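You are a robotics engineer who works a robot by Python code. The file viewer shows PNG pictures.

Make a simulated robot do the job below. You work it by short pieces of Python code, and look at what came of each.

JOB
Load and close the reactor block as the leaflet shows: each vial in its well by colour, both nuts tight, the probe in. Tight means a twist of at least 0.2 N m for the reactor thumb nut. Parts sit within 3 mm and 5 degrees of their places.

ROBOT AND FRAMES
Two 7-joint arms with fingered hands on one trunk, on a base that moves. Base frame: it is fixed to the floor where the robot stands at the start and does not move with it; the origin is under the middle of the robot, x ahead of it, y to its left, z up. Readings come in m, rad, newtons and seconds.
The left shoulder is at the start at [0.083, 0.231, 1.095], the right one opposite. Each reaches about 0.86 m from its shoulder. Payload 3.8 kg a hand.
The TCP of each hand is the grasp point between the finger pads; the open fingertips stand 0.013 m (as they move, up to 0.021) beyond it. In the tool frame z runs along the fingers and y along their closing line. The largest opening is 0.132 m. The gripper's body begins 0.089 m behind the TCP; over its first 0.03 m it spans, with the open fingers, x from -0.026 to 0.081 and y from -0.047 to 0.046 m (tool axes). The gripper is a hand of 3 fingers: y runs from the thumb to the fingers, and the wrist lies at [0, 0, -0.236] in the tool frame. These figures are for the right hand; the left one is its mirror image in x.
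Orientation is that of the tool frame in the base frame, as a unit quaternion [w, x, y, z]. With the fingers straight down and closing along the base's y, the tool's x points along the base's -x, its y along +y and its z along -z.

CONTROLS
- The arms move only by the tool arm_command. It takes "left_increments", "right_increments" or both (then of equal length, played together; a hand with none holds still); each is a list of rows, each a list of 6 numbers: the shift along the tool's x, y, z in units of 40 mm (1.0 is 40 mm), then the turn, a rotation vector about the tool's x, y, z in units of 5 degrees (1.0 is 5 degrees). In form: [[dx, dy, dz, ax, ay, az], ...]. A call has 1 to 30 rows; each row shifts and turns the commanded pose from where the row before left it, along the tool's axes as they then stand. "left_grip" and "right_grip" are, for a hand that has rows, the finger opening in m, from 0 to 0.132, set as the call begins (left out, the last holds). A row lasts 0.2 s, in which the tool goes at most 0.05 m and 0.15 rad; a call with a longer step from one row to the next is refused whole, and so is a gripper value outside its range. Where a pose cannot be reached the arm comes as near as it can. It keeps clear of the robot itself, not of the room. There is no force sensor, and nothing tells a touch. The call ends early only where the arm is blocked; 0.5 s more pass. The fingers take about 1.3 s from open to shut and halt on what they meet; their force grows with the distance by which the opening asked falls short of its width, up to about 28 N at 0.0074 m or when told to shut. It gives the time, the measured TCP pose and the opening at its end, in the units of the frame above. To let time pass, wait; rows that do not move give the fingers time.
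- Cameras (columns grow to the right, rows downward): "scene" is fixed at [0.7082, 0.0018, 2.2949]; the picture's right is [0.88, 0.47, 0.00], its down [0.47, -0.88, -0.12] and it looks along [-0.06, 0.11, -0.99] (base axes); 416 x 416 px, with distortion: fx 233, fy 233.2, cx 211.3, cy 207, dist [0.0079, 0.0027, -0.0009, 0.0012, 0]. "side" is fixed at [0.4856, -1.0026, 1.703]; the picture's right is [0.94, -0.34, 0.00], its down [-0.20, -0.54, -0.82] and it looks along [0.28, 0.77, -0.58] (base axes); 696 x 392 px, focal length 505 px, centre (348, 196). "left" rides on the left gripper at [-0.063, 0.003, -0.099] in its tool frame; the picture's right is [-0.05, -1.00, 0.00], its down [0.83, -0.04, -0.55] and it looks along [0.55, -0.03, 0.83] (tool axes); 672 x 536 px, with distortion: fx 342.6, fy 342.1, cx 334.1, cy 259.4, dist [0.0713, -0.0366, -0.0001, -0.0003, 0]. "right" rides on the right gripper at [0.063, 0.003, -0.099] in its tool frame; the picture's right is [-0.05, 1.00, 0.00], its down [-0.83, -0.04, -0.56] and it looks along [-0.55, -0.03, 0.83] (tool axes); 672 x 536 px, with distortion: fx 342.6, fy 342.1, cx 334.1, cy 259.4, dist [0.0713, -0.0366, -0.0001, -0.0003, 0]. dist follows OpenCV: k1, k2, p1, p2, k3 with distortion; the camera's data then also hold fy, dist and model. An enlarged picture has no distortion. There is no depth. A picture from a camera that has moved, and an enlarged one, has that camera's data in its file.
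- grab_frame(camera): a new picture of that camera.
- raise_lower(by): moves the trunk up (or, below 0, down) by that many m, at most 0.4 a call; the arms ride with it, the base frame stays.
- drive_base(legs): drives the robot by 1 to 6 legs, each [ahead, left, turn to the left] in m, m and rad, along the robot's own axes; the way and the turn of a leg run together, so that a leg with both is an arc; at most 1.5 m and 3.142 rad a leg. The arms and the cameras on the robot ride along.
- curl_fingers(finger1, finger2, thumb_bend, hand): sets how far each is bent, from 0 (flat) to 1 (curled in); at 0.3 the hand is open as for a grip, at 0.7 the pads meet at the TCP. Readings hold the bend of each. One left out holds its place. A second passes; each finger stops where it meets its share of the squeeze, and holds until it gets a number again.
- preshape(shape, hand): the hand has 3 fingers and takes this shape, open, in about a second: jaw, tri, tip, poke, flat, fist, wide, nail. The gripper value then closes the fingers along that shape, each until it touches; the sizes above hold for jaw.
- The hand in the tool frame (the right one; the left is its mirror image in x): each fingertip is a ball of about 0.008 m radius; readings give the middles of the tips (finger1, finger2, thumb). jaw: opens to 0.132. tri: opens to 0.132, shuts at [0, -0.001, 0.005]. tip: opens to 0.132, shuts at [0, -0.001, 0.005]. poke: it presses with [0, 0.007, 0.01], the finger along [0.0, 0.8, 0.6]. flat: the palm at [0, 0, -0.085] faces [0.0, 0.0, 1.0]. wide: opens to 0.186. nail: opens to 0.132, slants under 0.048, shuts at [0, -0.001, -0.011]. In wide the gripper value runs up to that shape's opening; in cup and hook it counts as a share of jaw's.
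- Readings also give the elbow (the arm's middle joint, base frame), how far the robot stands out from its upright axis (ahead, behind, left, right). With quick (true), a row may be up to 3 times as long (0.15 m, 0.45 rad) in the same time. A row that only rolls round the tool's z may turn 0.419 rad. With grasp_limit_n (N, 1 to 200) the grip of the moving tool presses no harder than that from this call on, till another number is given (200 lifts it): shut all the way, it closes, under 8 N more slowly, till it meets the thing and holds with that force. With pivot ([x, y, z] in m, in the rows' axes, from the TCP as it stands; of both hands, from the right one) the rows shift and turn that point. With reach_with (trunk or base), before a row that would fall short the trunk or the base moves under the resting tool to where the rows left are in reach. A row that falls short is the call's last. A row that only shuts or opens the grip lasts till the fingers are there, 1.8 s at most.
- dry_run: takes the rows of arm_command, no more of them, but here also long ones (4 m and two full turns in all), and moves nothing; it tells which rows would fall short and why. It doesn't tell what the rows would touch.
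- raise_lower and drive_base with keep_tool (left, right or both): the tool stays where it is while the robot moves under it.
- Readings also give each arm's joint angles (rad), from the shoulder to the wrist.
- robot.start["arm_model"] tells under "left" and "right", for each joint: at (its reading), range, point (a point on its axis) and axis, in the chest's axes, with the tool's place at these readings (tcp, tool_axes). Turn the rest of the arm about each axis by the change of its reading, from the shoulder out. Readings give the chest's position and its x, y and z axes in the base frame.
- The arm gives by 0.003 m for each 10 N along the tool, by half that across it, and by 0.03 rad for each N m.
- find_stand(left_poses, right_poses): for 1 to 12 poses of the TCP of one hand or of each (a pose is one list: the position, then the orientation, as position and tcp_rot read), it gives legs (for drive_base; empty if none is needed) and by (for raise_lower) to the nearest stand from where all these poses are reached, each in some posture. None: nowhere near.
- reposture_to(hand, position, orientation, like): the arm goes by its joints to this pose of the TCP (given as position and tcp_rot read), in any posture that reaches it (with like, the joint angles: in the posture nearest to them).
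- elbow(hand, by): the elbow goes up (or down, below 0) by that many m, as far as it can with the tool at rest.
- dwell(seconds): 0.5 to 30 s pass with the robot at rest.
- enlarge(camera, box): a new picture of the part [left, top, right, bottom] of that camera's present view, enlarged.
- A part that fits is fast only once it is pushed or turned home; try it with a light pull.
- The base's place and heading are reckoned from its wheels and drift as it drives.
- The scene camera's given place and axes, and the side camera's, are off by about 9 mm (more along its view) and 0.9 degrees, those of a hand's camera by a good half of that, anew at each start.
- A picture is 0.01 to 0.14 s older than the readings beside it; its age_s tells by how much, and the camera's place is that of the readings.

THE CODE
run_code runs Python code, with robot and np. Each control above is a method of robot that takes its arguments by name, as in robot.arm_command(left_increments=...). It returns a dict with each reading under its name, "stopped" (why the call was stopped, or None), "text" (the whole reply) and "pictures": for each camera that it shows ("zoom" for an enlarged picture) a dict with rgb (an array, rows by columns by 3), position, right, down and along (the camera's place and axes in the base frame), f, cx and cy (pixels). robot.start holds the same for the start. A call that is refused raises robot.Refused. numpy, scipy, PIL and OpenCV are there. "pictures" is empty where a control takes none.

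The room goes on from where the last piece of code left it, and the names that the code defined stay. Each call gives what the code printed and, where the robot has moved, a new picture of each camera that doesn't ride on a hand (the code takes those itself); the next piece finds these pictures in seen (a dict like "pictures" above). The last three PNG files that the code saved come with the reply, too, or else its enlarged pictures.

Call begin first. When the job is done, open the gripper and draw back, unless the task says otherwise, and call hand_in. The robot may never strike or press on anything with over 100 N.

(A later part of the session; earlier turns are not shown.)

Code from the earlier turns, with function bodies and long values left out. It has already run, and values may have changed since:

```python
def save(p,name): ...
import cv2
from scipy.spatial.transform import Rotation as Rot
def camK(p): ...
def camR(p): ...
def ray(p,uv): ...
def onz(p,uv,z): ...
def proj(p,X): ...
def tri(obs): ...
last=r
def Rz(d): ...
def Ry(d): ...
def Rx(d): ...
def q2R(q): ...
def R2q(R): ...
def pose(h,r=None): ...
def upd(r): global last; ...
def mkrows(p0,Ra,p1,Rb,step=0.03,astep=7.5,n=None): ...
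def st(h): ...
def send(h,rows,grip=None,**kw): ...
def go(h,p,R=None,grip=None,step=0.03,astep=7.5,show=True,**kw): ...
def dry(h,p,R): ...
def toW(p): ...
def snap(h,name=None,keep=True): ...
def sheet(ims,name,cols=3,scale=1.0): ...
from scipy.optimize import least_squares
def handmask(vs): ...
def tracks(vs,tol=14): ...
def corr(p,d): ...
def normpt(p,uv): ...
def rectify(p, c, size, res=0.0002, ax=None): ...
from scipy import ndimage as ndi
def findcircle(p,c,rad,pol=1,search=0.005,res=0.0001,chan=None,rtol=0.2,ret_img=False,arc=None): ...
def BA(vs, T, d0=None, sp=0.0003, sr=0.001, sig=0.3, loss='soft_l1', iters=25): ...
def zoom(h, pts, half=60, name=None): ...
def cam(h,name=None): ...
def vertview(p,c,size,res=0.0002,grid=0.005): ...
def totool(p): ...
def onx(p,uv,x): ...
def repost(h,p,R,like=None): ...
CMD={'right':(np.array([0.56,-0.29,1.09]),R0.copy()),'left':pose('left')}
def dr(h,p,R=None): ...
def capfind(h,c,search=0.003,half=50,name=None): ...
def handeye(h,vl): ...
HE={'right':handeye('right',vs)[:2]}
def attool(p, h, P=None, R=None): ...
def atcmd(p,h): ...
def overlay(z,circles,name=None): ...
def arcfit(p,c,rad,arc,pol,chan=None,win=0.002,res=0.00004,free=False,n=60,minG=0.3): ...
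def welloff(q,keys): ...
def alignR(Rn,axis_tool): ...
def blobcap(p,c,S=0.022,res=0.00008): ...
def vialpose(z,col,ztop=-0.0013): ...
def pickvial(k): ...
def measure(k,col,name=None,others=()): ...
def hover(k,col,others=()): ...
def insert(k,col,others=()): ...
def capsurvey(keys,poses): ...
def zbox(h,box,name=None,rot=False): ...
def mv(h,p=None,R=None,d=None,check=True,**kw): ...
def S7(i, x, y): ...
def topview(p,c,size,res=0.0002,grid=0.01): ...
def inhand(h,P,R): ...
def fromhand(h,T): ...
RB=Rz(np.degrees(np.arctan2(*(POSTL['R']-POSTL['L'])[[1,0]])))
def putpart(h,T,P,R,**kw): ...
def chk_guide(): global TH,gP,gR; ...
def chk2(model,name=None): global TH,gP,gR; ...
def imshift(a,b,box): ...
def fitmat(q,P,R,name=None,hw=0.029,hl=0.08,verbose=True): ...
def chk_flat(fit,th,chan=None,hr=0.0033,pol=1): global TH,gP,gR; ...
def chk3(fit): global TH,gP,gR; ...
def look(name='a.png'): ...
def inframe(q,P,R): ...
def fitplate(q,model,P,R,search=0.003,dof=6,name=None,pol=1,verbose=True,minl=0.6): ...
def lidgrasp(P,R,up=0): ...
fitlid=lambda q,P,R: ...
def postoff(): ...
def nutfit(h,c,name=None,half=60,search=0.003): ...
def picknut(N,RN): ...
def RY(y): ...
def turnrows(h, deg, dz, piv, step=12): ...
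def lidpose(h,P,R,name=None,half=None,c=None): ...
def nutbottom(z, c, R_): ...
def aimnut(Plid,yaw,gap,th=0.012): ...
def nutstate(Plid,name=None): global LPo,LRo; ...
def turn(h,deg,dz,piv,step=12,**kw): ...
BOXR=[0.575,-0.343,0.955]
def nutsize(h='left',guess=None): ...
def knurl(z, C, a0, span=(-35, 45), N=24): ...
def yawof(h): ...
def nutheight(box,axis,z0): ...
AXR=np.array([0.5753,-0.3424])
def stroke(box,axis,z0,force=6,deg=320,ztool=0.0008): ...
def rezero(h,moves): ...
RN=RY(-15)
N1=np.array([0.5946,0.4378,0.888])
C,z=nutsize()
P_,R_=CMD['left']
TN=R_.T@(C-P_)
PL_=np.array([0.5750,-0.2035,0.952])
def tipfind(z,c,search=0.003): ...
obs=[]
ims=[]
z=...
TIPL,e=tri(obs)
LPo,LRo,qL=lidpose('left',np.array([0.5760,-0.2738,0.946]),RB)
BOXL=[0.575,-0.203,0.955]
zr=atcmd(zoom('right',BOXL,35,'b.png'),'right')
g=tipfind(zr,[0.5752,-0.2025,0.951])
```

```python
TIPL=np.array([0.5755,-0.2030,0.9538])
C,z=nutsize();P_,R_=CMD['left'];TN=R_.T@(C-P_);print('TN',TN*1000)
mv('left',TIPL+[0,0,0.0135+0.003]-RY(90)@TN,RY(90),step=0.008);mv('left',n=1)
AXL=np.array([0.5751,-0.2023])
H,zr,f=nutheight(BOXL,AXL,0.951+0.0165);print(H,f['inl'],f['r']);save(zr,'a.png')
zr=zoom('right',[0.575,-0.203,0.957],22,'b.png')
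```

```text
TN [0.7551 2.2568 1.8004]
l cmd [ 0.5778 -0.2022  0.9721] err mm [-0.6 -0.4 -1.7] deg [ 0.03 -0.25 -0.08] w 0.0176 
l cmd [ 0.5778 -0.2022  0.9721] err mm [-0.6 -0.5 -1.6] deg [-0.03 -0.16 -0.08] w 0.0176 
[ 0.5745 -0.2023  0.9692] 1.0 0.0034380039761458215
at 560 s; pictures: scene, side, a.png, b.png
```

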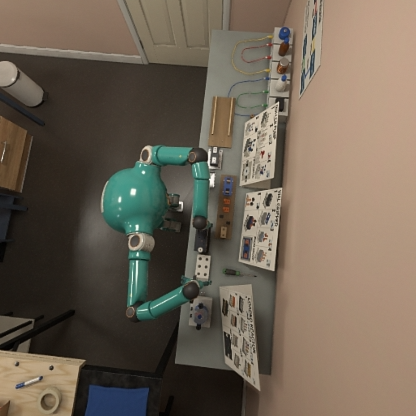

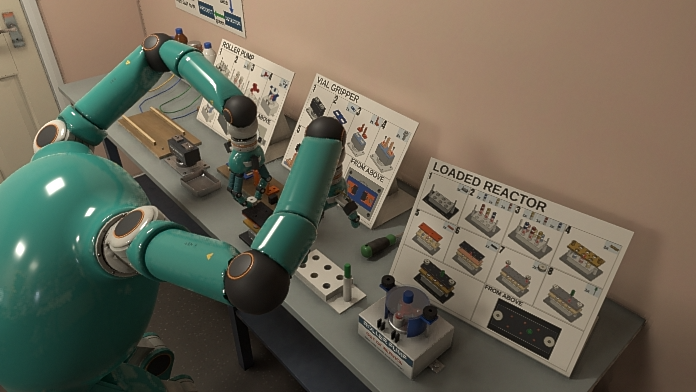

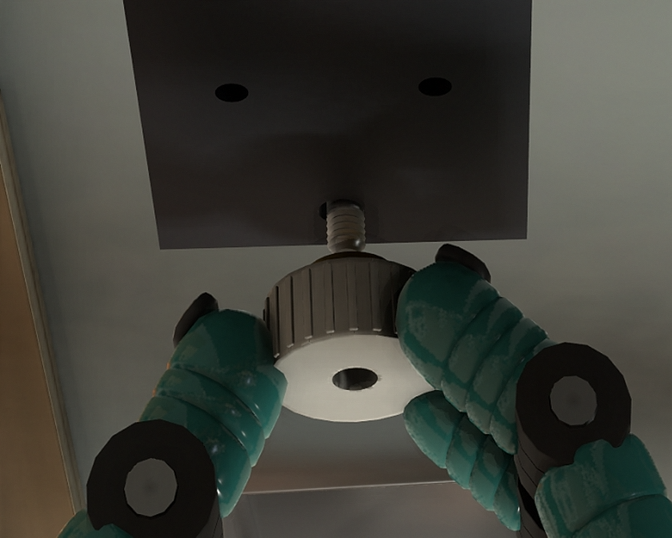

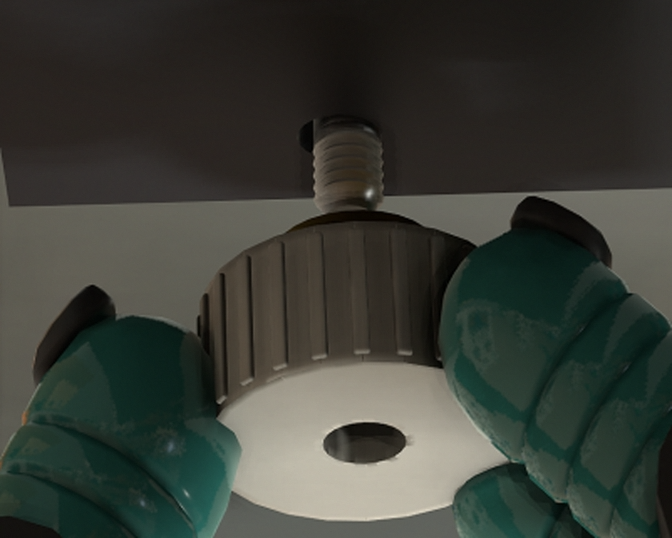

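```python
TN=np.array([0.0002,0.0022,0.0007])
mv('left',d=[0.0005,-0.0005,-0.0025],step=0.0015,show=False)
prev=None
for i in range(6):
    H,zr,f=nutheight(BOXL,AXL,0.965);print(CMD['left'][0],H,(pose('left')[0]-CMD['left'][0]).round(4))
    if prev is not None and prev-H[2]<0.00025 and H[2]<0.9652: break
    prev=H[2]
    mv('left',d=[0.5*(AXL[0]-H[0]),0,-0.001],show=False)
zr=zoom('right',[0.575,-0.203,0.957],22,'b.png')
```

```text
[ 0.5783 -0.2027  0.9696] [ 0.5757 -0.2023  0.9668] [-0.0007  0.0013 -0.0016]
[ 0.5779 -0.2027  0.9686] [ 0.5748 -0.2023  0.9657] [-0.0017  0.0009 -0.0003]
[ 0.5781 -0.2027  0.9676] [ 0.5752 -0.2023  0.9639] [ 0.0001  0.0005 -0.0018]
[ 0.5781 -0.2027  0.9666] [ 0.5752 -0.2023  0.9638] [ 0.0002  0.0005 -0.0009]
at 562 s; pictures: scene, side, b.png
```

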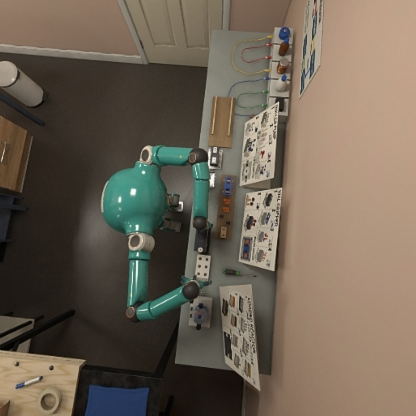

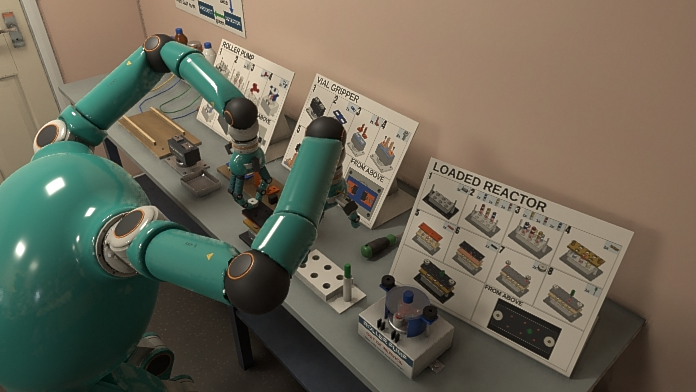

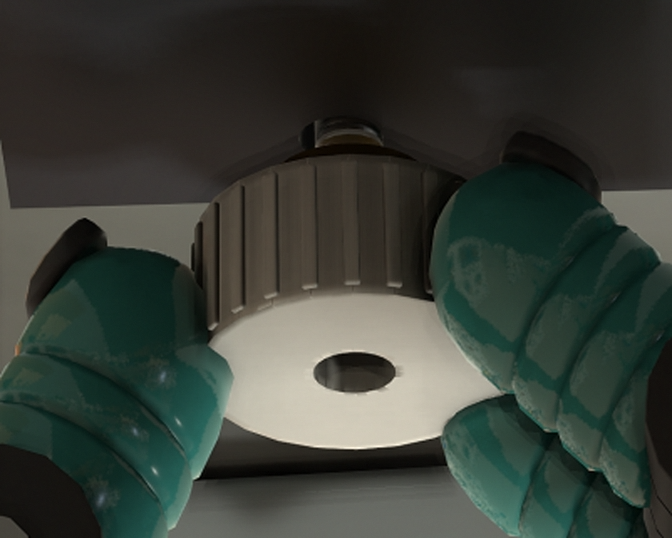

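```python
turn('left',-78,0,TN)
turn('left',78,0.0002,TN)
H,zr,f=nutheight(BOXL,AXL,0.9635);print(H)
turn('left',240,0.0007,TN)
z0=zoom('right',BOXL,30)
mv('left',d=[0,0,0.003],step=0.001);z1=zoom('right',BOXL,30)
print('nut',imshift(z0,z1,(385,260,460,350)),'finger',imshift(z0,z1,(100,330,300,500)))
sheet([z0,z1],'a.png',2)
```

```text
turn -78 err mm [-4.3  0.3 -1.3] deg [ 0.4   0.12 -0.36] q7 2.78 w 0.0169
turn 78 err mm [-1.6  3.4 -1.2] deg [0.41 0.   0.81] q7 1.574 w 0.0165
[ 0.5753 -0.2023  0.9632]
turn 240 err mm [-2.9 -2.3 -0.1] deg [0.23 0.02 0.12] q7 -2.454 w 0.0166
l cmd [ 0.5746 -0.2011  0.9687] err mm [-3.6 -1.8 -3.1] deg [0.34 0.14 0.12] w 0.0165 
nut [1.4 2.3] finger [0.4 3.9]
at 571 s; pictures: scene, side, a.png
```

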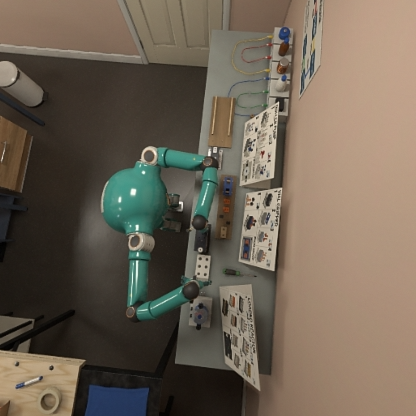

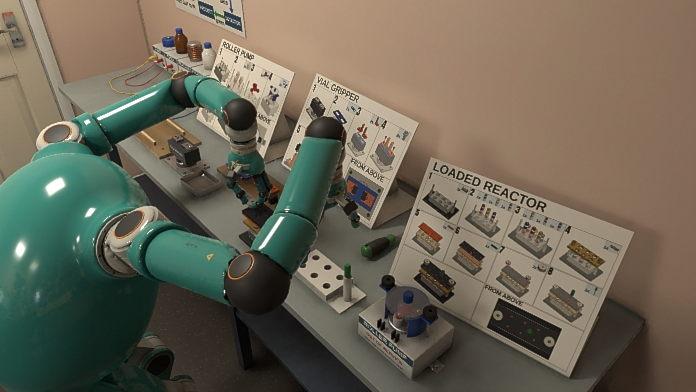

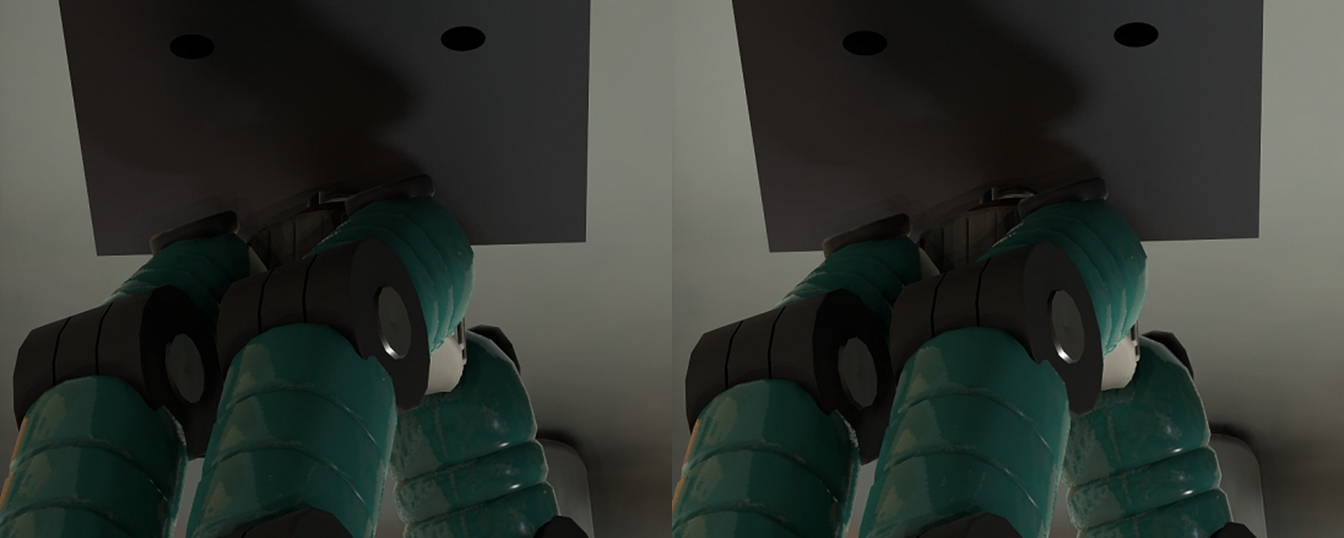

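```python
mv('left',d=[0,0,-0.002],step=0.001)
mv('left',grip=0.031);mv('left',n=2)
C,z=nutsize();P_,R_=CMD['left'];print('nut in tool',R_.T@(C-P_)*1000)
turn('left',-120,0,TN,step=15);C,z=nutsize();P_,R_=CMD['left'];print('nut in tool',R_.T@(C-P_)*1000)
turn('left',-120,0,TN,step=15);C,z=nutsize();P_,R_=CMD['left'];print('nut in tool',R_.T@(C-P_)*1000)
H,zr,f=nutheight(BOXL,AXL,0.963);print(H);save(zr,'a.png')
turn('left',-80,0,TN,step=15);C,z=nutsize();P_,R_=CMD['left'];print('nut in tool',R_.T@(C-P_)*1000);st('left')
```

```text
l cmd [ 0.5746 -0.2011  0.9667] err mm [-3.6 -1.8 -1.6] deg [0.34 0.14 0.12] w 0.0165 
l cmd [ 0.5746 -0.2011  0.9667] err mm [-1.4 -1.   0.2] deg [ 0.12 -0.11 -0.14] w 0.031 
l cmd [ 0.5746 -0.2011  0.9667] err mm [-1.5 -0.9  0.2] deg [ 0.12 -0.11 -0.14] w 0.0305 
nut in tool [1.2885 2.2668 3.224 ]
turn -120 err mm [-1.1 -0.6 -0.9] deg [ 0.31 -0.15  0.2 ] q7 -0.415 w 0.0305
nut in tool [0.6479 1.9926 2.9747]
turn -120 err mm [-2.  -0.1  0.1] deg [ 0.19 -0.29  0.24] q7 1.574 w 0.0305
nut in tool [0.5116 2.0684 2.9525]
[ 0.5752 -0.2023  0.9629]
turn -80 err mm [-1.4 -0.1  0.5] deg [ 0.11 -0.03 -0.17] q7 2.833 w 0.0305
nut in tool [1.3384 1.7829 3.6859]
left p [ 0.5747 -0.2009  0.9672] yaw,pitch,roll [169.83  -0.03   0.11] w 0.0305 q [2.772, 0.492, -1.85, 1.663, -0.806, 1.168, 2.833] t 579.8
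at 580 s; pictures: scene, side, a.png
```

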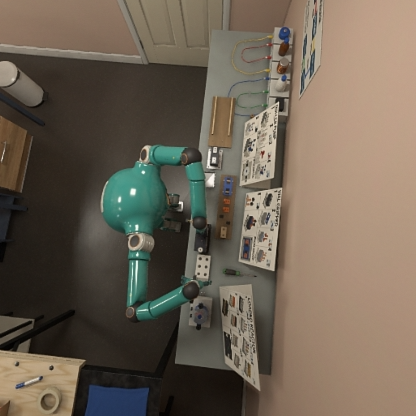

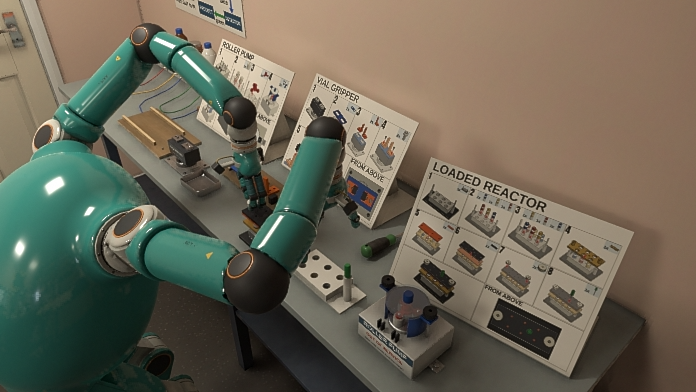

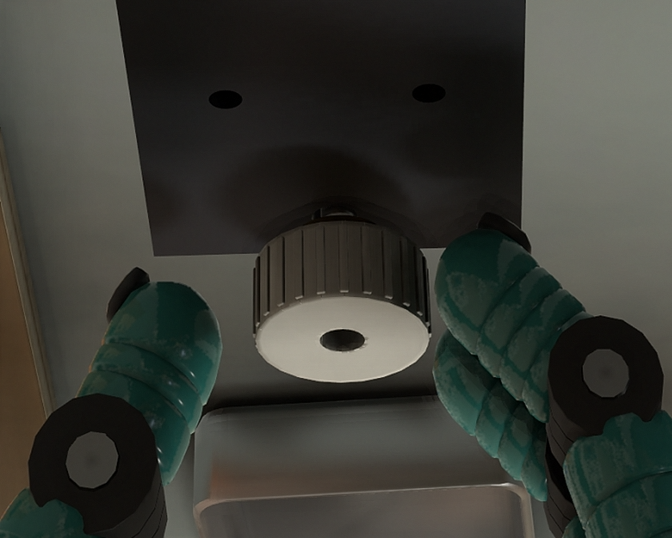

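```python
def nutheight(box,axis,z0):
    zr=atcmd(zoom('right',box,40),'right');f=findcircle(zr,[axis[0],axis[1],z0],0.00335,search=0.003,res=0.00005)
    o,v=ray(zr,f['uv']);H=o+(axis[1]-o[1])/v[1]*v
    vh=-0.2375 if axis[1]>-0.27 else -0.3095;zs=[]
    for du in (-0.015,0.015):
        g=findcircle(zr,[0.576+du,vh,0.945],0.0022,search=0.003,res=0.00005,rtol=0.3)
        if g and g['inl']>0.3 and abs(g['r']-0.0023)<0.0005:
            o,v=ray(zr,g['uv']);zs.append((o+(vh-o[1])/v[1]*v)[2])
    print('   lid ref',np.round(zs,4),'nut above lid %.2f'%((H[2]-np.mean(zs))*1000) if zs else '')
    return H,zr,f
zL=0.9629;TN=np.array([0.0005,0.002,0.002]);ims=[]
for i in range(3):
    z1_,zr=stroke(BOXL,AXL,zL,ztool=0.0012);ims.append(zr);dzz=zL-z1_;zL=z1_;print('== sank',dzz*1000);TN=np.array([0.0,0.0022,0.001])
sheet(ims,'a.png',2)
```

```text
nut in tool [1.3  1.78 3.63]
turn 320 err mm [-1.5 -1.6 -0.2] deg [-0.11 -0.01 -0.03] q7 -2.464 w 0.0166
turn -240 err mm [-1.8 -0.1  0.8] deg [ 0.13 -0.19  0.4 ] q7 1.574 w 0.0288
   lid ref [0.9452 0.9452] nut above lid 16.94
turn -80 err mm [-1.1 -0.9  0.8] deg [ 0.11 -0.03  0.17] q7 2.831 w 0.0288
piv [-0.69  2.09  1.43] knurl [3.9  0.04] [-2.21  0.08] TOP [ 0.5754 -0.2023  0.9621] 1.0
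== sank 0.7659426224660981
nut in tool [-0.79  1.76  2.14]
turn 320 err mm [-0.1  0.3  1.1] deg [-0.1  -0.24 -0.14] q7 -2.457 w 0.0162
turn -240 err mm [-0.9 -0.9  1.1] deg [0.   0.   0.34] q7 1.581 w 0.0285
   lid ref [0.9452 0.9452] nut above lid 16.09
turn -80 err mm [-1.6 -0.2  1.4] deg [0.25 0.05 0.28] q7 2.854 w 0.0285
piv [-0.64  2.96  0.93] knurl [-7.28  0.05] [-3.61  0.08] TOP [ 0.5754 -0.2023  0.9613] 1.0
== sank 0.8584514307174995
nut in tool [-0.63  2.55  1.92]
turn 320 err mm [ 0.  -1.1  5.2] deg [ 0.02 -0.34 -0.03] q7 -2.463 w 0.018
turn -240 err mm [-0.1 -0.1  2.8] deg [-0.03 -0.16  0.08] q7 1.583 w 0.0289
   lid ref [0.9451 0.9451] nut above lid 15.19
turn -80 err mm [-0.8 -1.6  2. ] deg [ 0.33 -0.1   0.17] q7 2.859 w 0.0289
piv [-0.69  2.68  1.41] knurl [6.43 0.05] [-6.09  0.08] TOP [ 0.5751 -0.2023  0.9603] 1.0
== sank 0.9575395306860024
at 617 s; pictures: scene, side, a.png
```

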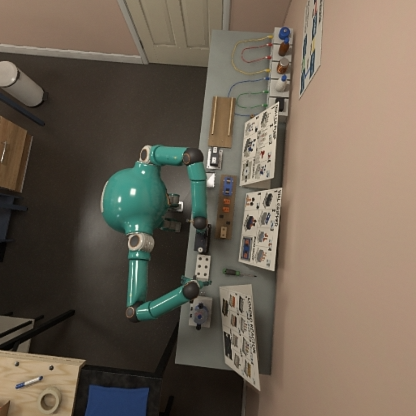

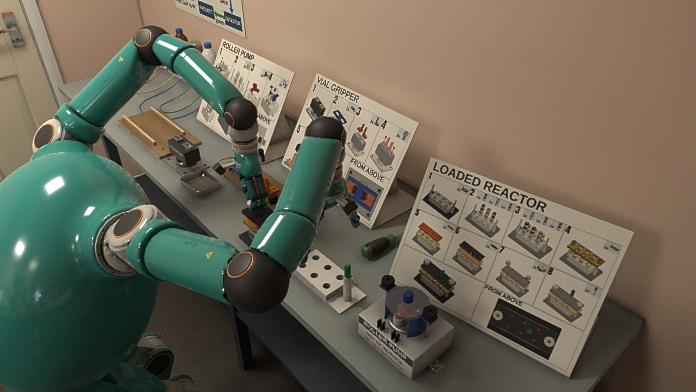

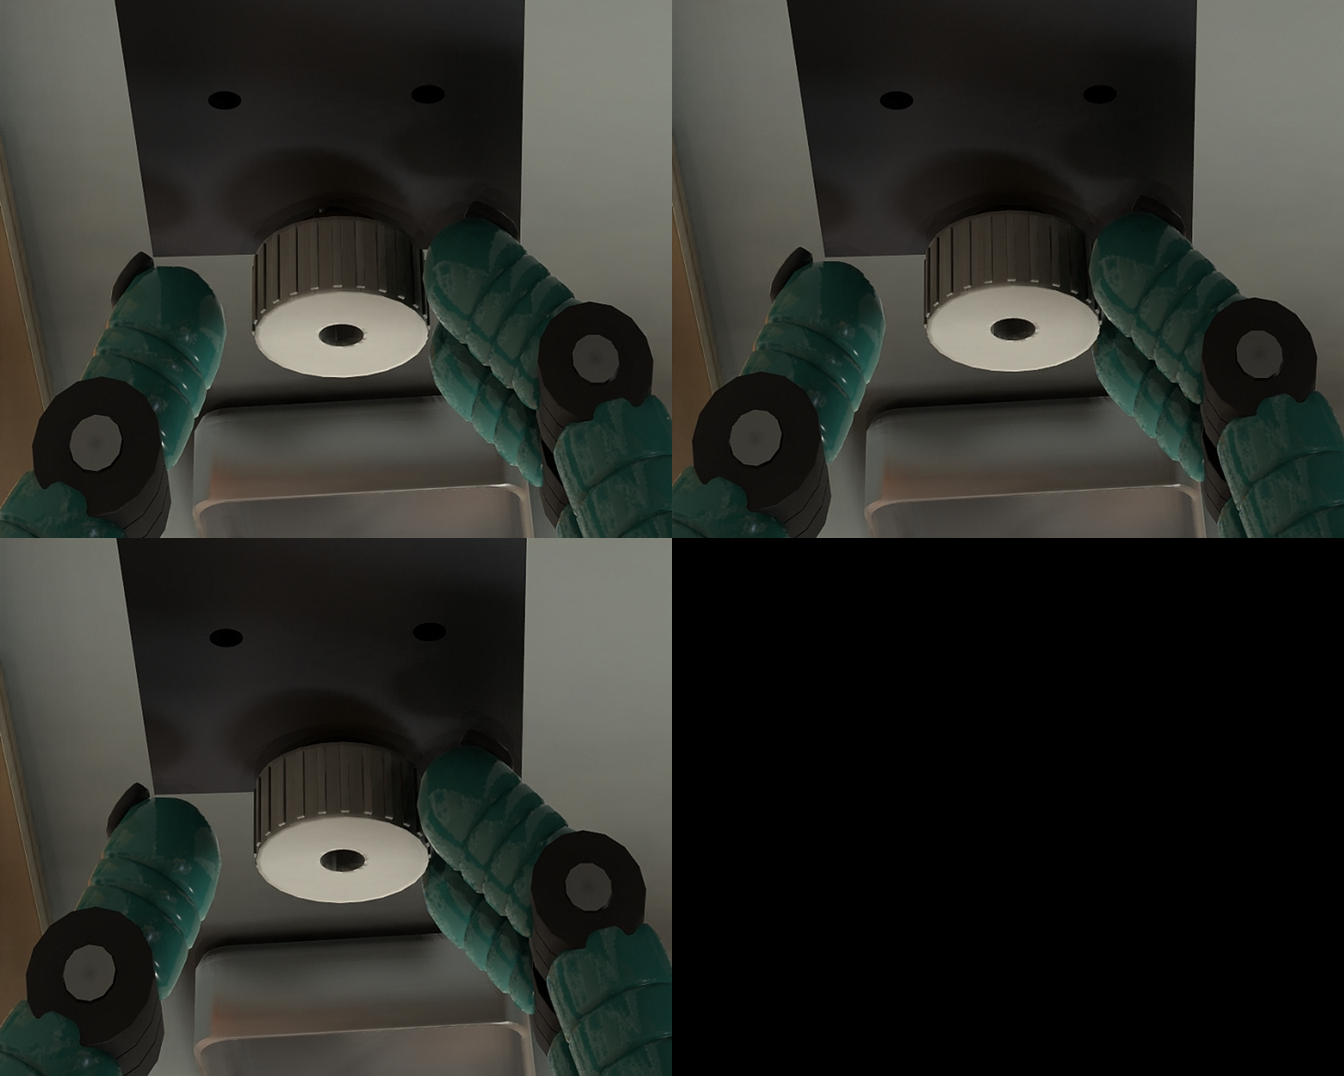

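```python
ims=[]
for i in range(3):
    z1_,zr=stroke(BOXL,AXL,zL,ztool=0.0016);ims.append(zr);dzz=zL-z1_;zL=z1_;print('== sank',dzz*1000)
    if dzz<0.0006: break
H,zr,f=nutheight(BOXR,AXR,0.959);print('right nut',H);ims.append(zr)
sheet(ims,'a.png',2)
```

```text
nut in tool [-0.86  2.1   2.86]
turn 320 err mm [1.4 1.  1.8] deg [ 0.14 -0.45  0.63] q7 -2.452 w 0.0168
turn -240 err mm [-0.9  0.1  4. ] deg [ 0.   -0.41  0.5 ] q7 1.599 w 0.0307
   lid ref [0.9448 0.9448] nut above lid 14.75
turn -80 err mm [-1.  -1.2  3.9] deg [0.36 0.01 0.4 ] q7 2.873 w 0.0307
piv [-0.84  1.96  1.86] knurl [3.11 0.05] [1.5  0.07] TOP [ 0.5751 -0.2023  0.9595] 1.0
== sank 0.8094054203215961
nut in tool [-0.17  2.16  2.67]
turn 320 err mm [ 0.5 -0.1  6.1] deg [ 0.14 -0.34  0.63] q7 -2.454 w 0.0174
turn -240 err mm [-0.5 -1.1  3.4] deg [ 0.22 -0.13  0.4 ] q7 1.599 w 0.028
   lid ref [0.9449 0.9449] nut above lid 14.69
turn -80 err mm [-0.5 -1.   4.5] deg [ 0.47 -0.02  0.51] q7 2.88 w 0.028
piv [-0.32  2.25  1.76] knurl [-2.67  0.05] [5.93 0.08] TOP [ 0.5754 -0.2023  0.9596] 1.0
== sank -0.06999244488237188
   lid ref [0.9449 0.9449] nut above lid 14.45
right nut [ 0.5754 -0.3424  0.9594]
at 641 s; pictures: scene, side, a.png
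```

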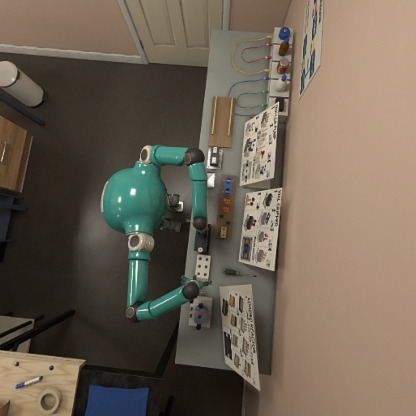

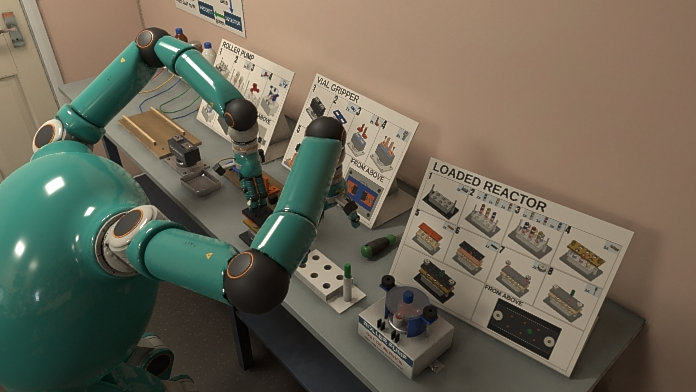

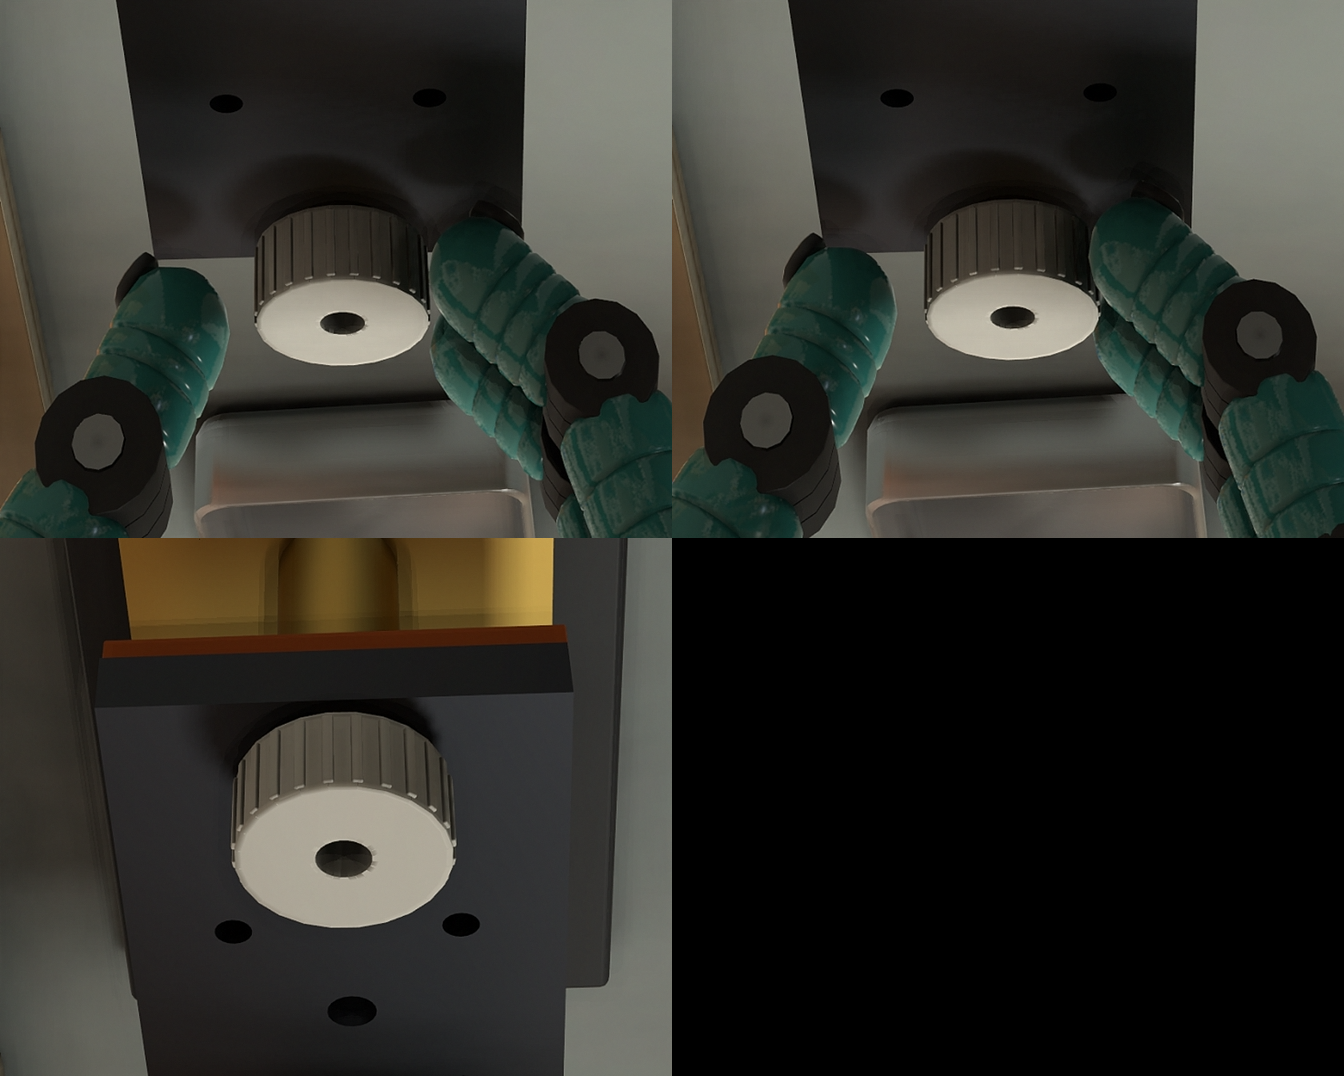

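```python
def yawerr(h):
    pm,Rm=pose(h);return np.degrees(Rot.from_matrix(Rm@CMD[h][1].T).as_rotvec()[2])
def camyaw(p):
    # yaw error from the camera's reported axes (4 decimals)
    Rt=camR(p)@HE['left'][1].T;return np.degrees(Rot.from_matrix(Rt@CMD['left'][1].T).as_rotvec()[2])
def ribphase(box,axis,z0):
    zr=atcmd(zoom('right',box,25),'right');f=findcircle(zr,[axis[0],axis[1],z0],0.00335,search=0.002,res=0.00005)
    o,v=ray(zr,f['uv']);H=o+(axis[1]-o[1])/v[1]*v
    return knurl(zr,H,0,span=(-28,22)),zr
def centre_on_nut(ztool=0.0008):
    for i in range(2):
        C,z=nutsize();P_,R_=CMD['left'];e=C-(P_+R_@np.array([-0.0004,0.0022,ztool]));print('nut in tool',(R_.T@(C-P_)*1000).round(2))
        if np.linalg.norm(e)>0.0006: mv('left',d=e*0.7,show=False)
def tighten(box,axis,z0,force,steps,deg=4):
    mv('left',grip=0.0,grasp_limit_n=force,show=False);mv('left',n=2,show=False)
    C,z=nutsize();P_,R_=CMD['left'];piv=R_.T@(C-P_);print('piv',piv*1000,'w',last['left_grip_width'])
    (ph,am),zr=ribphase(box,axis,z0);tot=0;ims=[zr];p=cam('left');print('start yaw err',yawerr('left').round(2),camyaw(p).round(2),'rib',round(ph,2),round(am,3))
    for i in range(steps):
        rows,new=turnrows('left',deg,0,piv,2);send('left',rows+[[0]*6]);CMD['left']=new
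        (p2,am),zr=ribphase(box,axis,z0);dn=-((p2-ph+7.5+1.5)%15-7.5-1.5);ph=p2;tot+=dn;p=cam('left')
        print('hand %d nut %.1f (step %.1f, amp %.3f) yaw err %.2f %.2f'%((i+1)*deg,tot,dn,am,yawerr('left'),camyaw(p)),'pos err',((pose('left')[0]-CMD['left'][0])*1000).round(1))
    ims.append(zr);return piv,ims
TN=np.array([-0.0004,0.0022,0.001])
turn('left',65,0,TN,step=15)
centre_on_nut()
piv,ims=tighten(BOXL,AXL,0.9595,20,7)
sheet(ims,'a.png',2)
```

```text
turn 65 err mm [ 0.2 -0.1  4.7] deg [ 0.15 -0.17  0.19] q7 1.847 w 0.028
nut in tool [0.07 3.24 2.26]
nut in tool [-0.14  3.24  1.33]
piv [-1.0032  1.9336 -0.195 ] w 0.0167
start yaw err 0.34 0.47 rib 3.9 0.075
hand 4 nut 4.0 (step 4.0, amp 0.104) yaw err 0.19 0.34 pos err [ 0.3 -0.6  3.4]
hand 8 nut 6.8 (step 2.8, amp 0.137) yaw err 0.40 0.38 pos err [ 0.4 -0.6  3.2]
hand 12 nut 8.8 (step 2.0, amp 0.138) yaw err 0.74 0.81 pos err [ 0.5 -0.7  3.4]
hand 16 nut 12.2 (step 3.4, amp 0.120) yaw err 0.83 0.78 pos err [ 0.  -1.4  4.7]
hand 20 nut 16.0 (step 3.8, amp 0.076) yaw err 0.89 0.71 pos err [ 0.1 -1.4  4.7]
hand 24 nut 19.3 (step 3.3, amp 0.049) yaw err 0.71 0.73 pos err [ 0.1 -1.5  4.7]
hand 28 nut 22.5 (step 3.2, amp 0.033) yaw err 0.88 0.93 pos err [ 0.4 -0.6  4. ]
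at 650 s; pictures: scene, side, a.png
```

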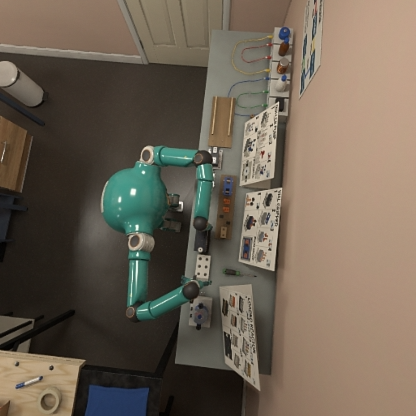

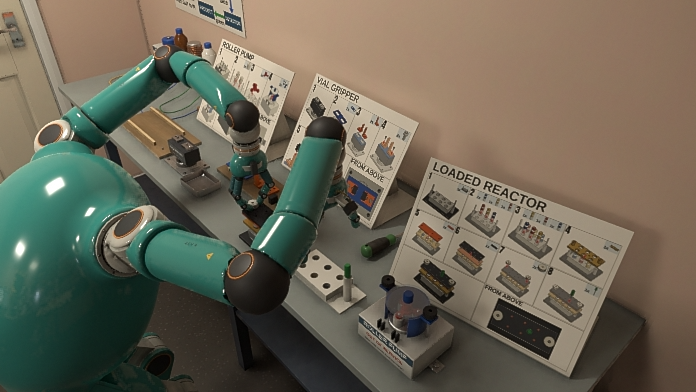

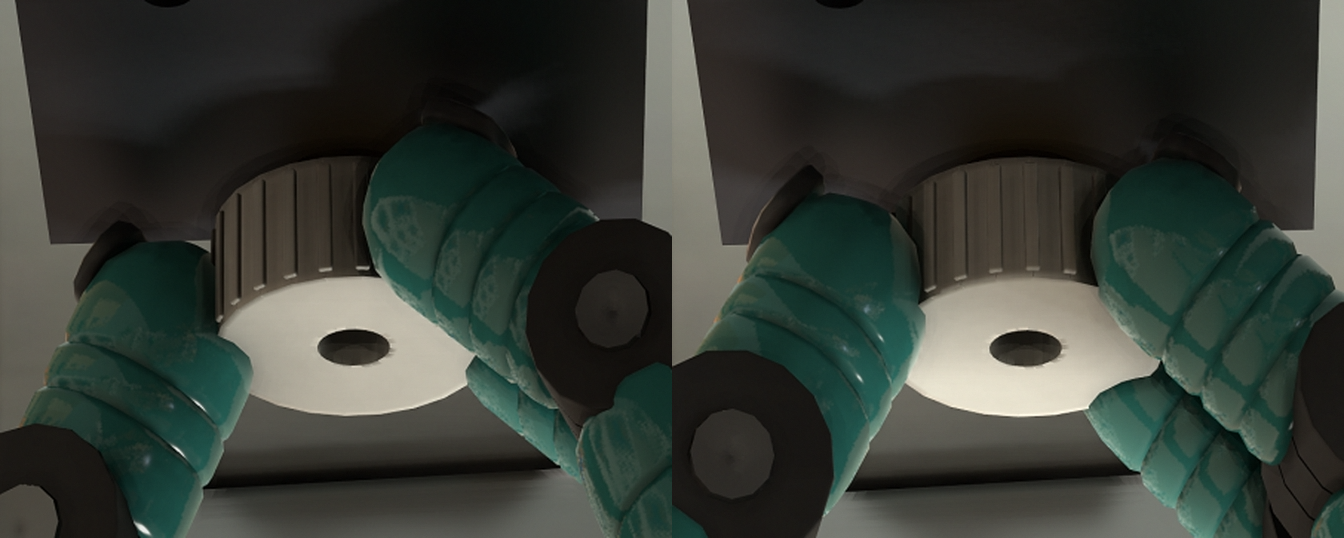

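```python
def inhandrib(piv):
    P_,R_=CMD['left'];z=atcmd(zoom('left',P_+R_@piv,60),'left');f=findcircle(z,P_+R_@piv,0.00335,search=0.002,res=0.00005)
    return knurl(z,f['c'],yawof('left'),span=(-20,35)),z
def more(piv,steps,deg=4):
    (ph,am),z=inhandrib(piv);ims=[z];tot=0
    for i in range(steps):
        rows,new=turnrows('left',deg,0,piv,2);send('left',rows+[[0]*6]);CMD['left']=new
        (p2,am),z=inhandrib(piv);dn=(p2-ph+6)%15-6;ph=p2;tot+=dn;p=cam('left')
        print('hand %d slip %.1f (step %.1f, amp %.3f) yaw err %.2f %.2f'%((i+1)*deg,tot,dn,am,yawerr('left'),camyaw(p)),'pos err',((pose('left')[0]-CMD['left'][0])*1000).round(1),last['left_grip_width'])
        if dn>0.75*deg: break
    return ims+[z]
ims=more(piv,5)
sheet(ims,'a.png',2)
```

```text
hand 4 slip 1.1 (step 1.1, amp 0.025) yaw err 0.82 0.58 pos err [ 0.3 -0.7  4. ] 0.016
hand 8 slip 0.5 (step -0.6, amp 0.027) yaw err 0.76 0.72 pos err [ 0.1 -0.7  3.9] 0.0162
hand 12 slip 1.8 (step 1.3, amp 0.025) yaw err 0.87 0.95 pos err [ 0.2 -0.7  3.8] 0.0162
hand 16 slip 1.5 (step -0.3, amp 0.027) yaw err 0.49 0.65 pos err [-0.5 -1.3  4.4] 0.0162
hand 20 slip 2.9 (step 1.5, amp 0.027) yaw err 1.09 1.05 pos err [-0.6 -1.5  4.6] 0.0162
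at 654 s; pictures: scene, side, a.png
```

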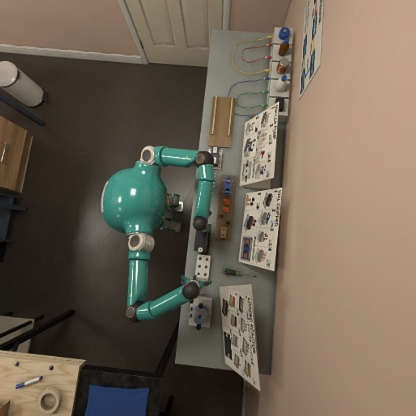

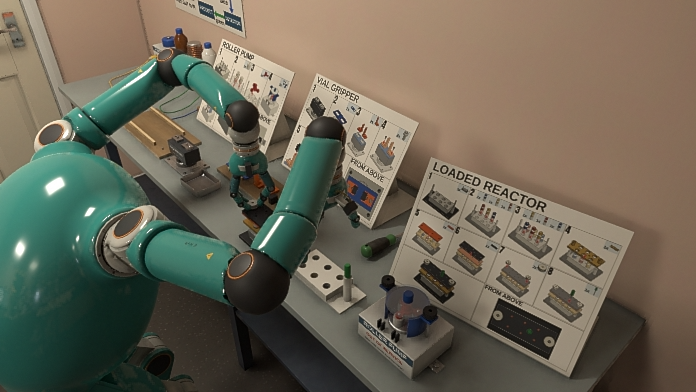

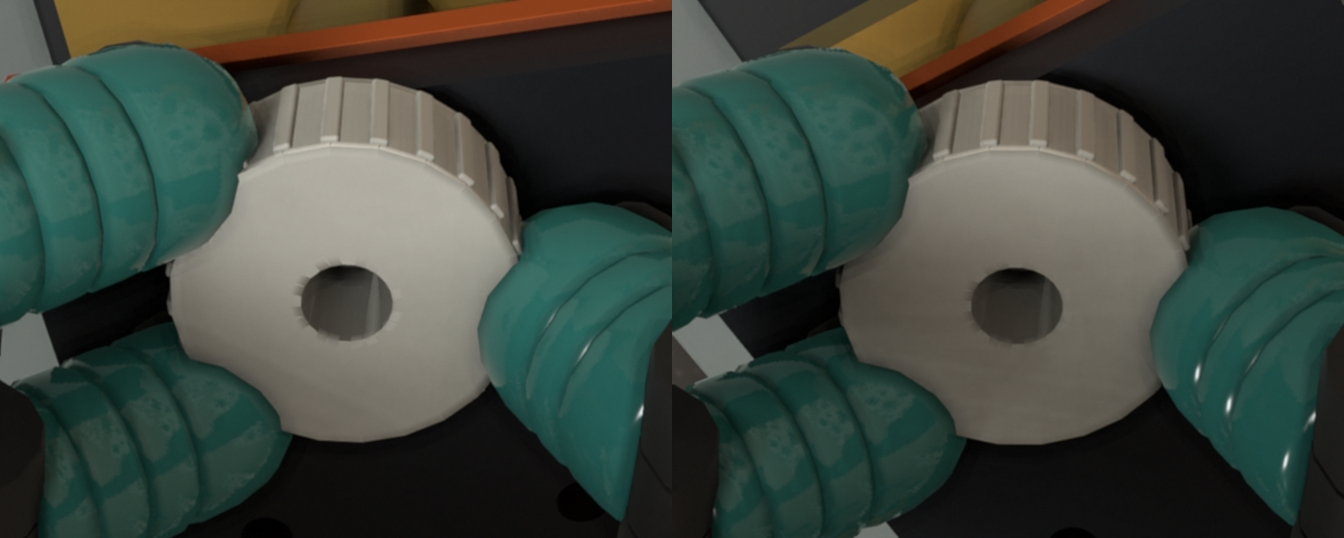

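```python
ims=more(piv,8,5)
sheet(ims,'a.png',2)
```

```text
hand 5 slip 5.5 (step 5.5, amp 0.028) yaw err 0.70 0.68 pos err [-1.  -2.2  3.7] 0.0165
at 655 s; pictures: scene, side, a.png
```

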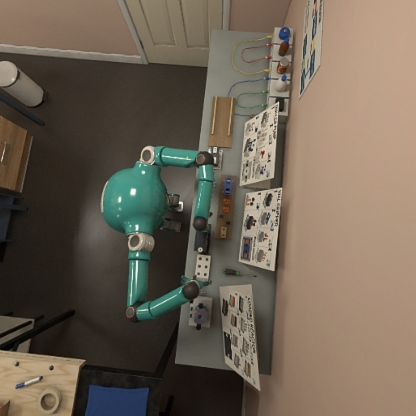

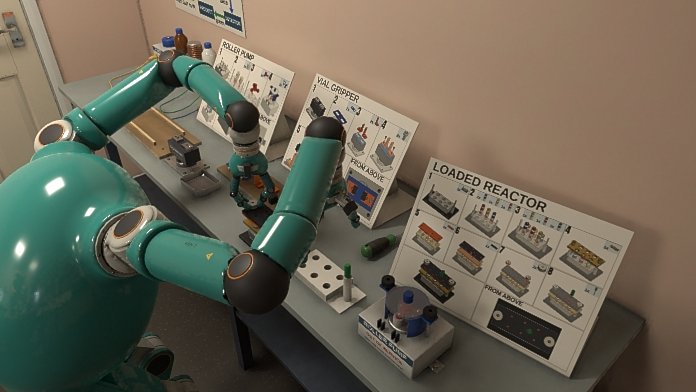

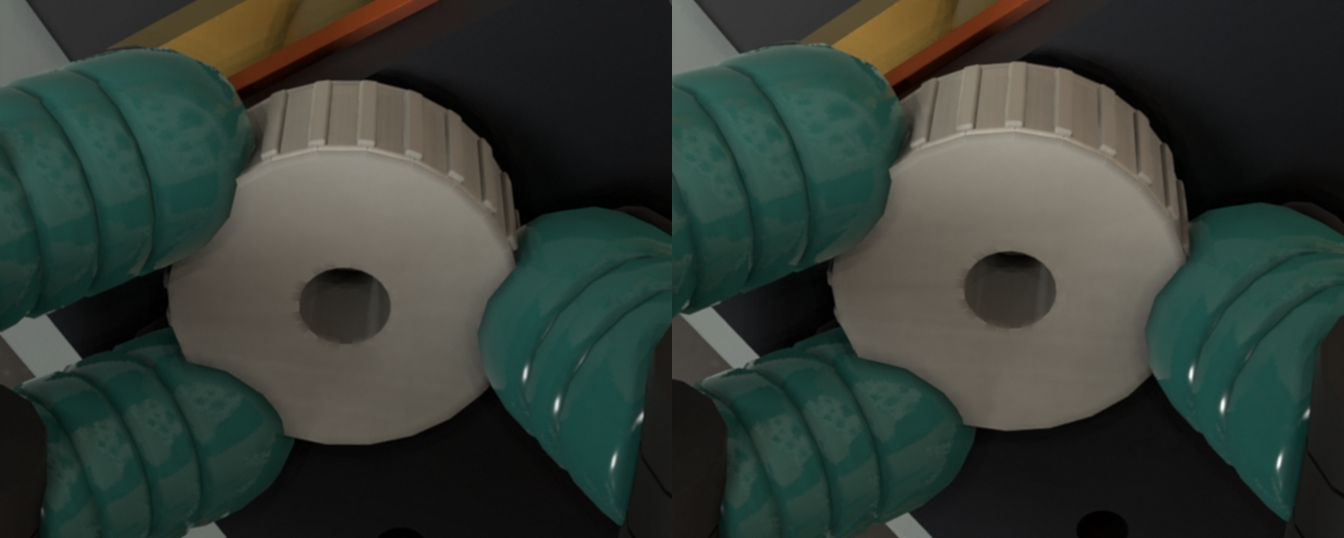

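```python
def bgmask(ps):
    m=np.ones(ps[0]['rgb'].shape[:2],bool)
    for p in ps:
        a=p['rgb'].astype(float);m&=~ndi.binary_dilation((a[...,1]-a[...,0]>10)&(a[...,2]-a[...,0]>5),iterations=22)
    m[:12]=m[-12:]=False;m[:,:12]=m[:,-12:]=False;cv2.circle(m.view(np.uint8),(325,250),60,0,-1);return m
def relmotion(a,b,zplane=0.865):
    """small rigid motion of the camera between two pictures, from tracked background corners; depth from bench/lid planes"""
    A=cv2.cvtColor(a['rgb'],cv2.COLOR_RGB2GRAY);B=cv2.cvtColor(b['rgb'],cv2.COLOR_RGB2GRAY);m=bgmask([a,b])
    pts=cv2.goodFeaturesToTrack(A,300,0.01,6,mask=m.astype(np.uint8)*255,blockSize=7)
    p2,s,e=cv2.calcOpticalFlowPyrLK(A,B,pts,None,winSize=(17,17),maxLevel=2);p1=pts[s[:,0]==1,0];p2=p2[s[:,0]==1,0]
    X=[];U=[]
    for u,w in zip(p1,p2):
        x=onz(a,u,0.945)
        if not(abs(x[0]-0.576)<0.031 and abs(x[1]+0.274)<0.082):
            x=onz(a,u,0.88)
            if not(0.51<x[0]<0.78 and abs(x[1]+0.274)<0.35): continue
        X.append(x);U.append(w)
    X=np.array(X);U=np.array(U);P_=CMD['left'][0]
    def f(x):
        R=Rot.from_rotvec(x[3:]).as_matrix();return (proj(a,(X-P_-x[:3])@R+P_)-U).ravel()
    s=least_squares(f,np.zeros(6),x_scale=0.001,loss='cauchy',f_scale=0.15)
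    print('n',len(X),'med res',np.median(abs(s.fun)).round(2),'shift mm',(s.x[:3]*1000).round(2),'turn deg',np.degrees(s.x[3:]).round(3),'=> N m',round(-s.x[5]/0.03,2))
    return s.x
a=atcmd(cam('left'),'left');y0=yawerr('left')
mv('left',grip=0.030);mv('left',n=1)
b=atcmd(cam('left'),'left');print(y0,yawerr('left'));x=relmotion(a,b)
sheet([a,b],'a.png',2)
```

```text
l cmd [ 0.5761 -0.2044  0.9564] err mm [ 0.2 -1.5  3.1] deg [0.11 0.03 0.22] w 0.0316 
l cmd [ 0.5761 -0.2044  0.9564] err mm [ 0.2 -1.5  3. ] deg [0.08 0.14 0.22] w 0.0315 
0.7009895214121022 0.21915622937521131
n 53 med res 0.17 shift mm [0.6  1.09 0.11] turn deg [-0.019 -0.176 -0.531] => N m 0.31
at 657 s; pictures: scene, side, a.png
```

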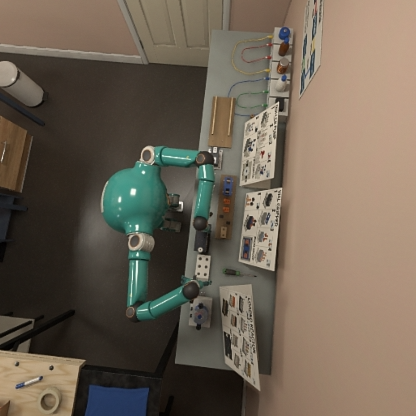

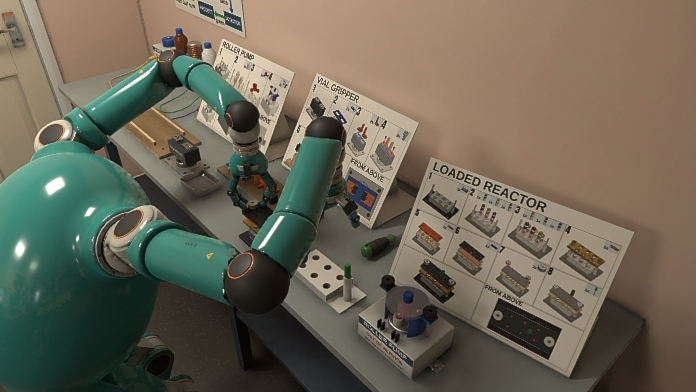

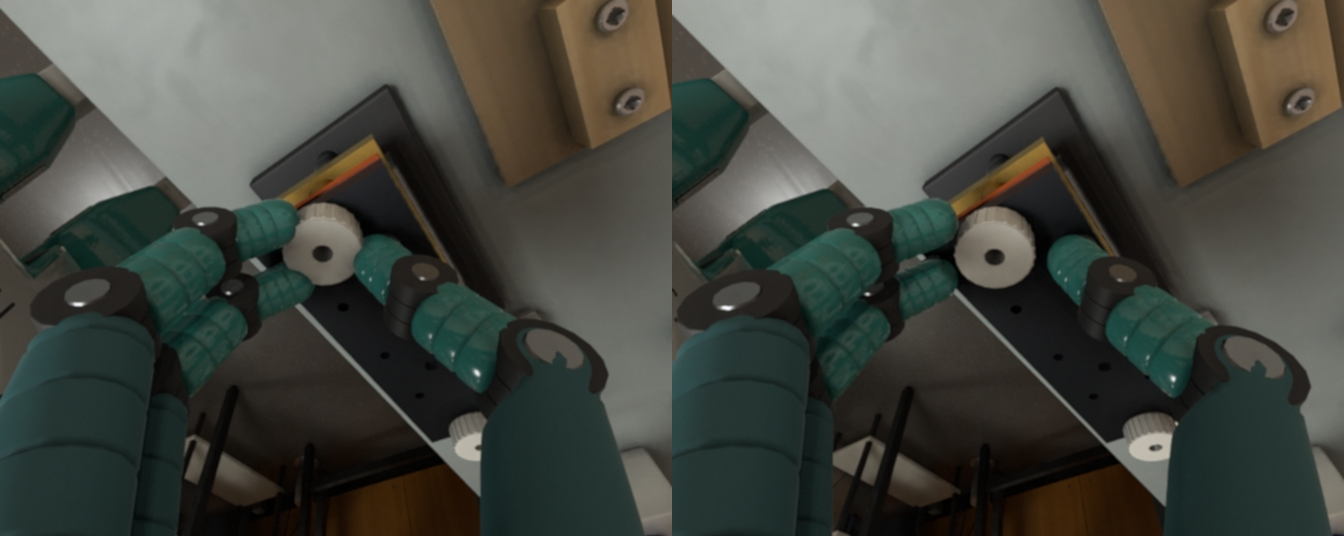

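```python
PLcmd=CMD['left'][0]+CMD['left'][1]@np.array([-0.0004,0.0022,0])
mv('left',d=[0,0,0.025],step=0.01,grip=0.034,show=False)
mv('left',PLcmd+[0,-0.140,0.025]-RY(105)@np.array([-0.0004,0.0022,0]),RY(105));mv('left',n=1,show=False)
TN=np.array([-0.0004,0.0022,0.026]);C,z=nutsize();P_,R_=CMD['left'];print(R_.T@(C-P_)*1000)
mv('left',C-R_@np.array([-0.0004,0.0022,0.004]),step=0.007,grip=0.031);TN=np.array([-0.0004,0.0022,0.003])
centre_on_nut(0.0003);TN=np.array([-0.0004,0.0022,0.0003])
mv('left',grip=0.0,grasp_limit_n=28,show=False);mv('left',n=2)
C,z=nutsize();P_,R_=CMD['left'];piv=R_.T@(C-P_);print('piv',piv*1000,last['left_fingertips'])
ims=more(piv,12,5)
sheet(ims,'a.png',2)
```

```text
l cmd [ 0.5768 -0.3426  0.9814] err mm [ 1.5 -1.5  4.9] deg [0.25 0.07 0.55] w 0.0346 
[-1.7466  3.32   25.5731]
l cmd [ 0.5754 -0.3416  0.9598] err mm [ 0.6 -2.4  3. ] deg [0.25 0.07 0.45] w 0.0305 
nut in tool [-0.64  1.21  2.83]
nut in tool [-0.69  2.42  1.92]
l cmd [ 0.5758 -0.3411  0.9569] err mm [ 1.5 -1.6  2.6] deg [0.25 0.07 0.55] w 0.0184 
piv [0.3371 2.5303 0.0917] [[-0.0115, 0.0164, 0.0045], [0.0119, 0.0166, 0.0049], [-0.0002, -0.0168, 0.0024]]
hand 5 slip 3.5 (step 3.5, amp 0.001) yaw err 0.68 0.63 pos err [ 1.3 -2.3  4.2] 0.0184
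hand 10 slip 0.7 (step -2.7, amp 0.009) yaw err 0.39 0.48 pos err [ 1.6 -2.4  2.5] 0.0182
hand 15 slip 3.7 (step 2.9, amp 0.015) yaw err 0.66 0.66 pos err [ 0.6 -2.7  3.5] 0.0179
hand 20 slip 3.4 (step -0.3, amp 0.025) yaw err 0.63 0.68 pos err [ 0.5 -2.5  3.4] 0.0179
hand 25 slip 4.1 (step 0.7, amp 0.023) yaw err 0.89 0.74 pos err [ 0.4 -2.5  3.5] 0.0178
hand 30 slip 5.7 (step 1.6, amp 0.023) yaw err 0.68 0.77 pos err [ 0.6 -3.1  3.6] 0.0179
hand 35 slip 6.5 (step 0.9, amp 0.023) yaw err 0.57 0.74 pos err [ 0.6 -3.3  3.6] 0.0179
hand 40 slip 7.3 (step 0.8, amp 0.025) yaw err 0.87 0.93 pos err [ 0.5 -2.   3.5] 0.0183
hand 45 slip 8.1 (step 0.7, amp 0.027) yaw err 0.85 0.89 pos err [ 0.3 -1.8  3.4] 0.0183
hand 50 slip 8.6 (step 0.5, amp 0.027) yaw err 0.48 0.69 pos err [ 0.2 -1.6  3.6] 0.0183
hand 55 slip 9.7 (step 1.1, amp 0.026) yaw err 0.66 0.65 pos err [ 0.2 -1.5  3.6] 0.0183
hand 60 slip 9.5 (step -0.2, amp 0.027) yaw err 0.64 0.77 pos err [-0.4 -1.6  3.8] 0.0183
at 675 s; pictures: scene, side, a.png
```

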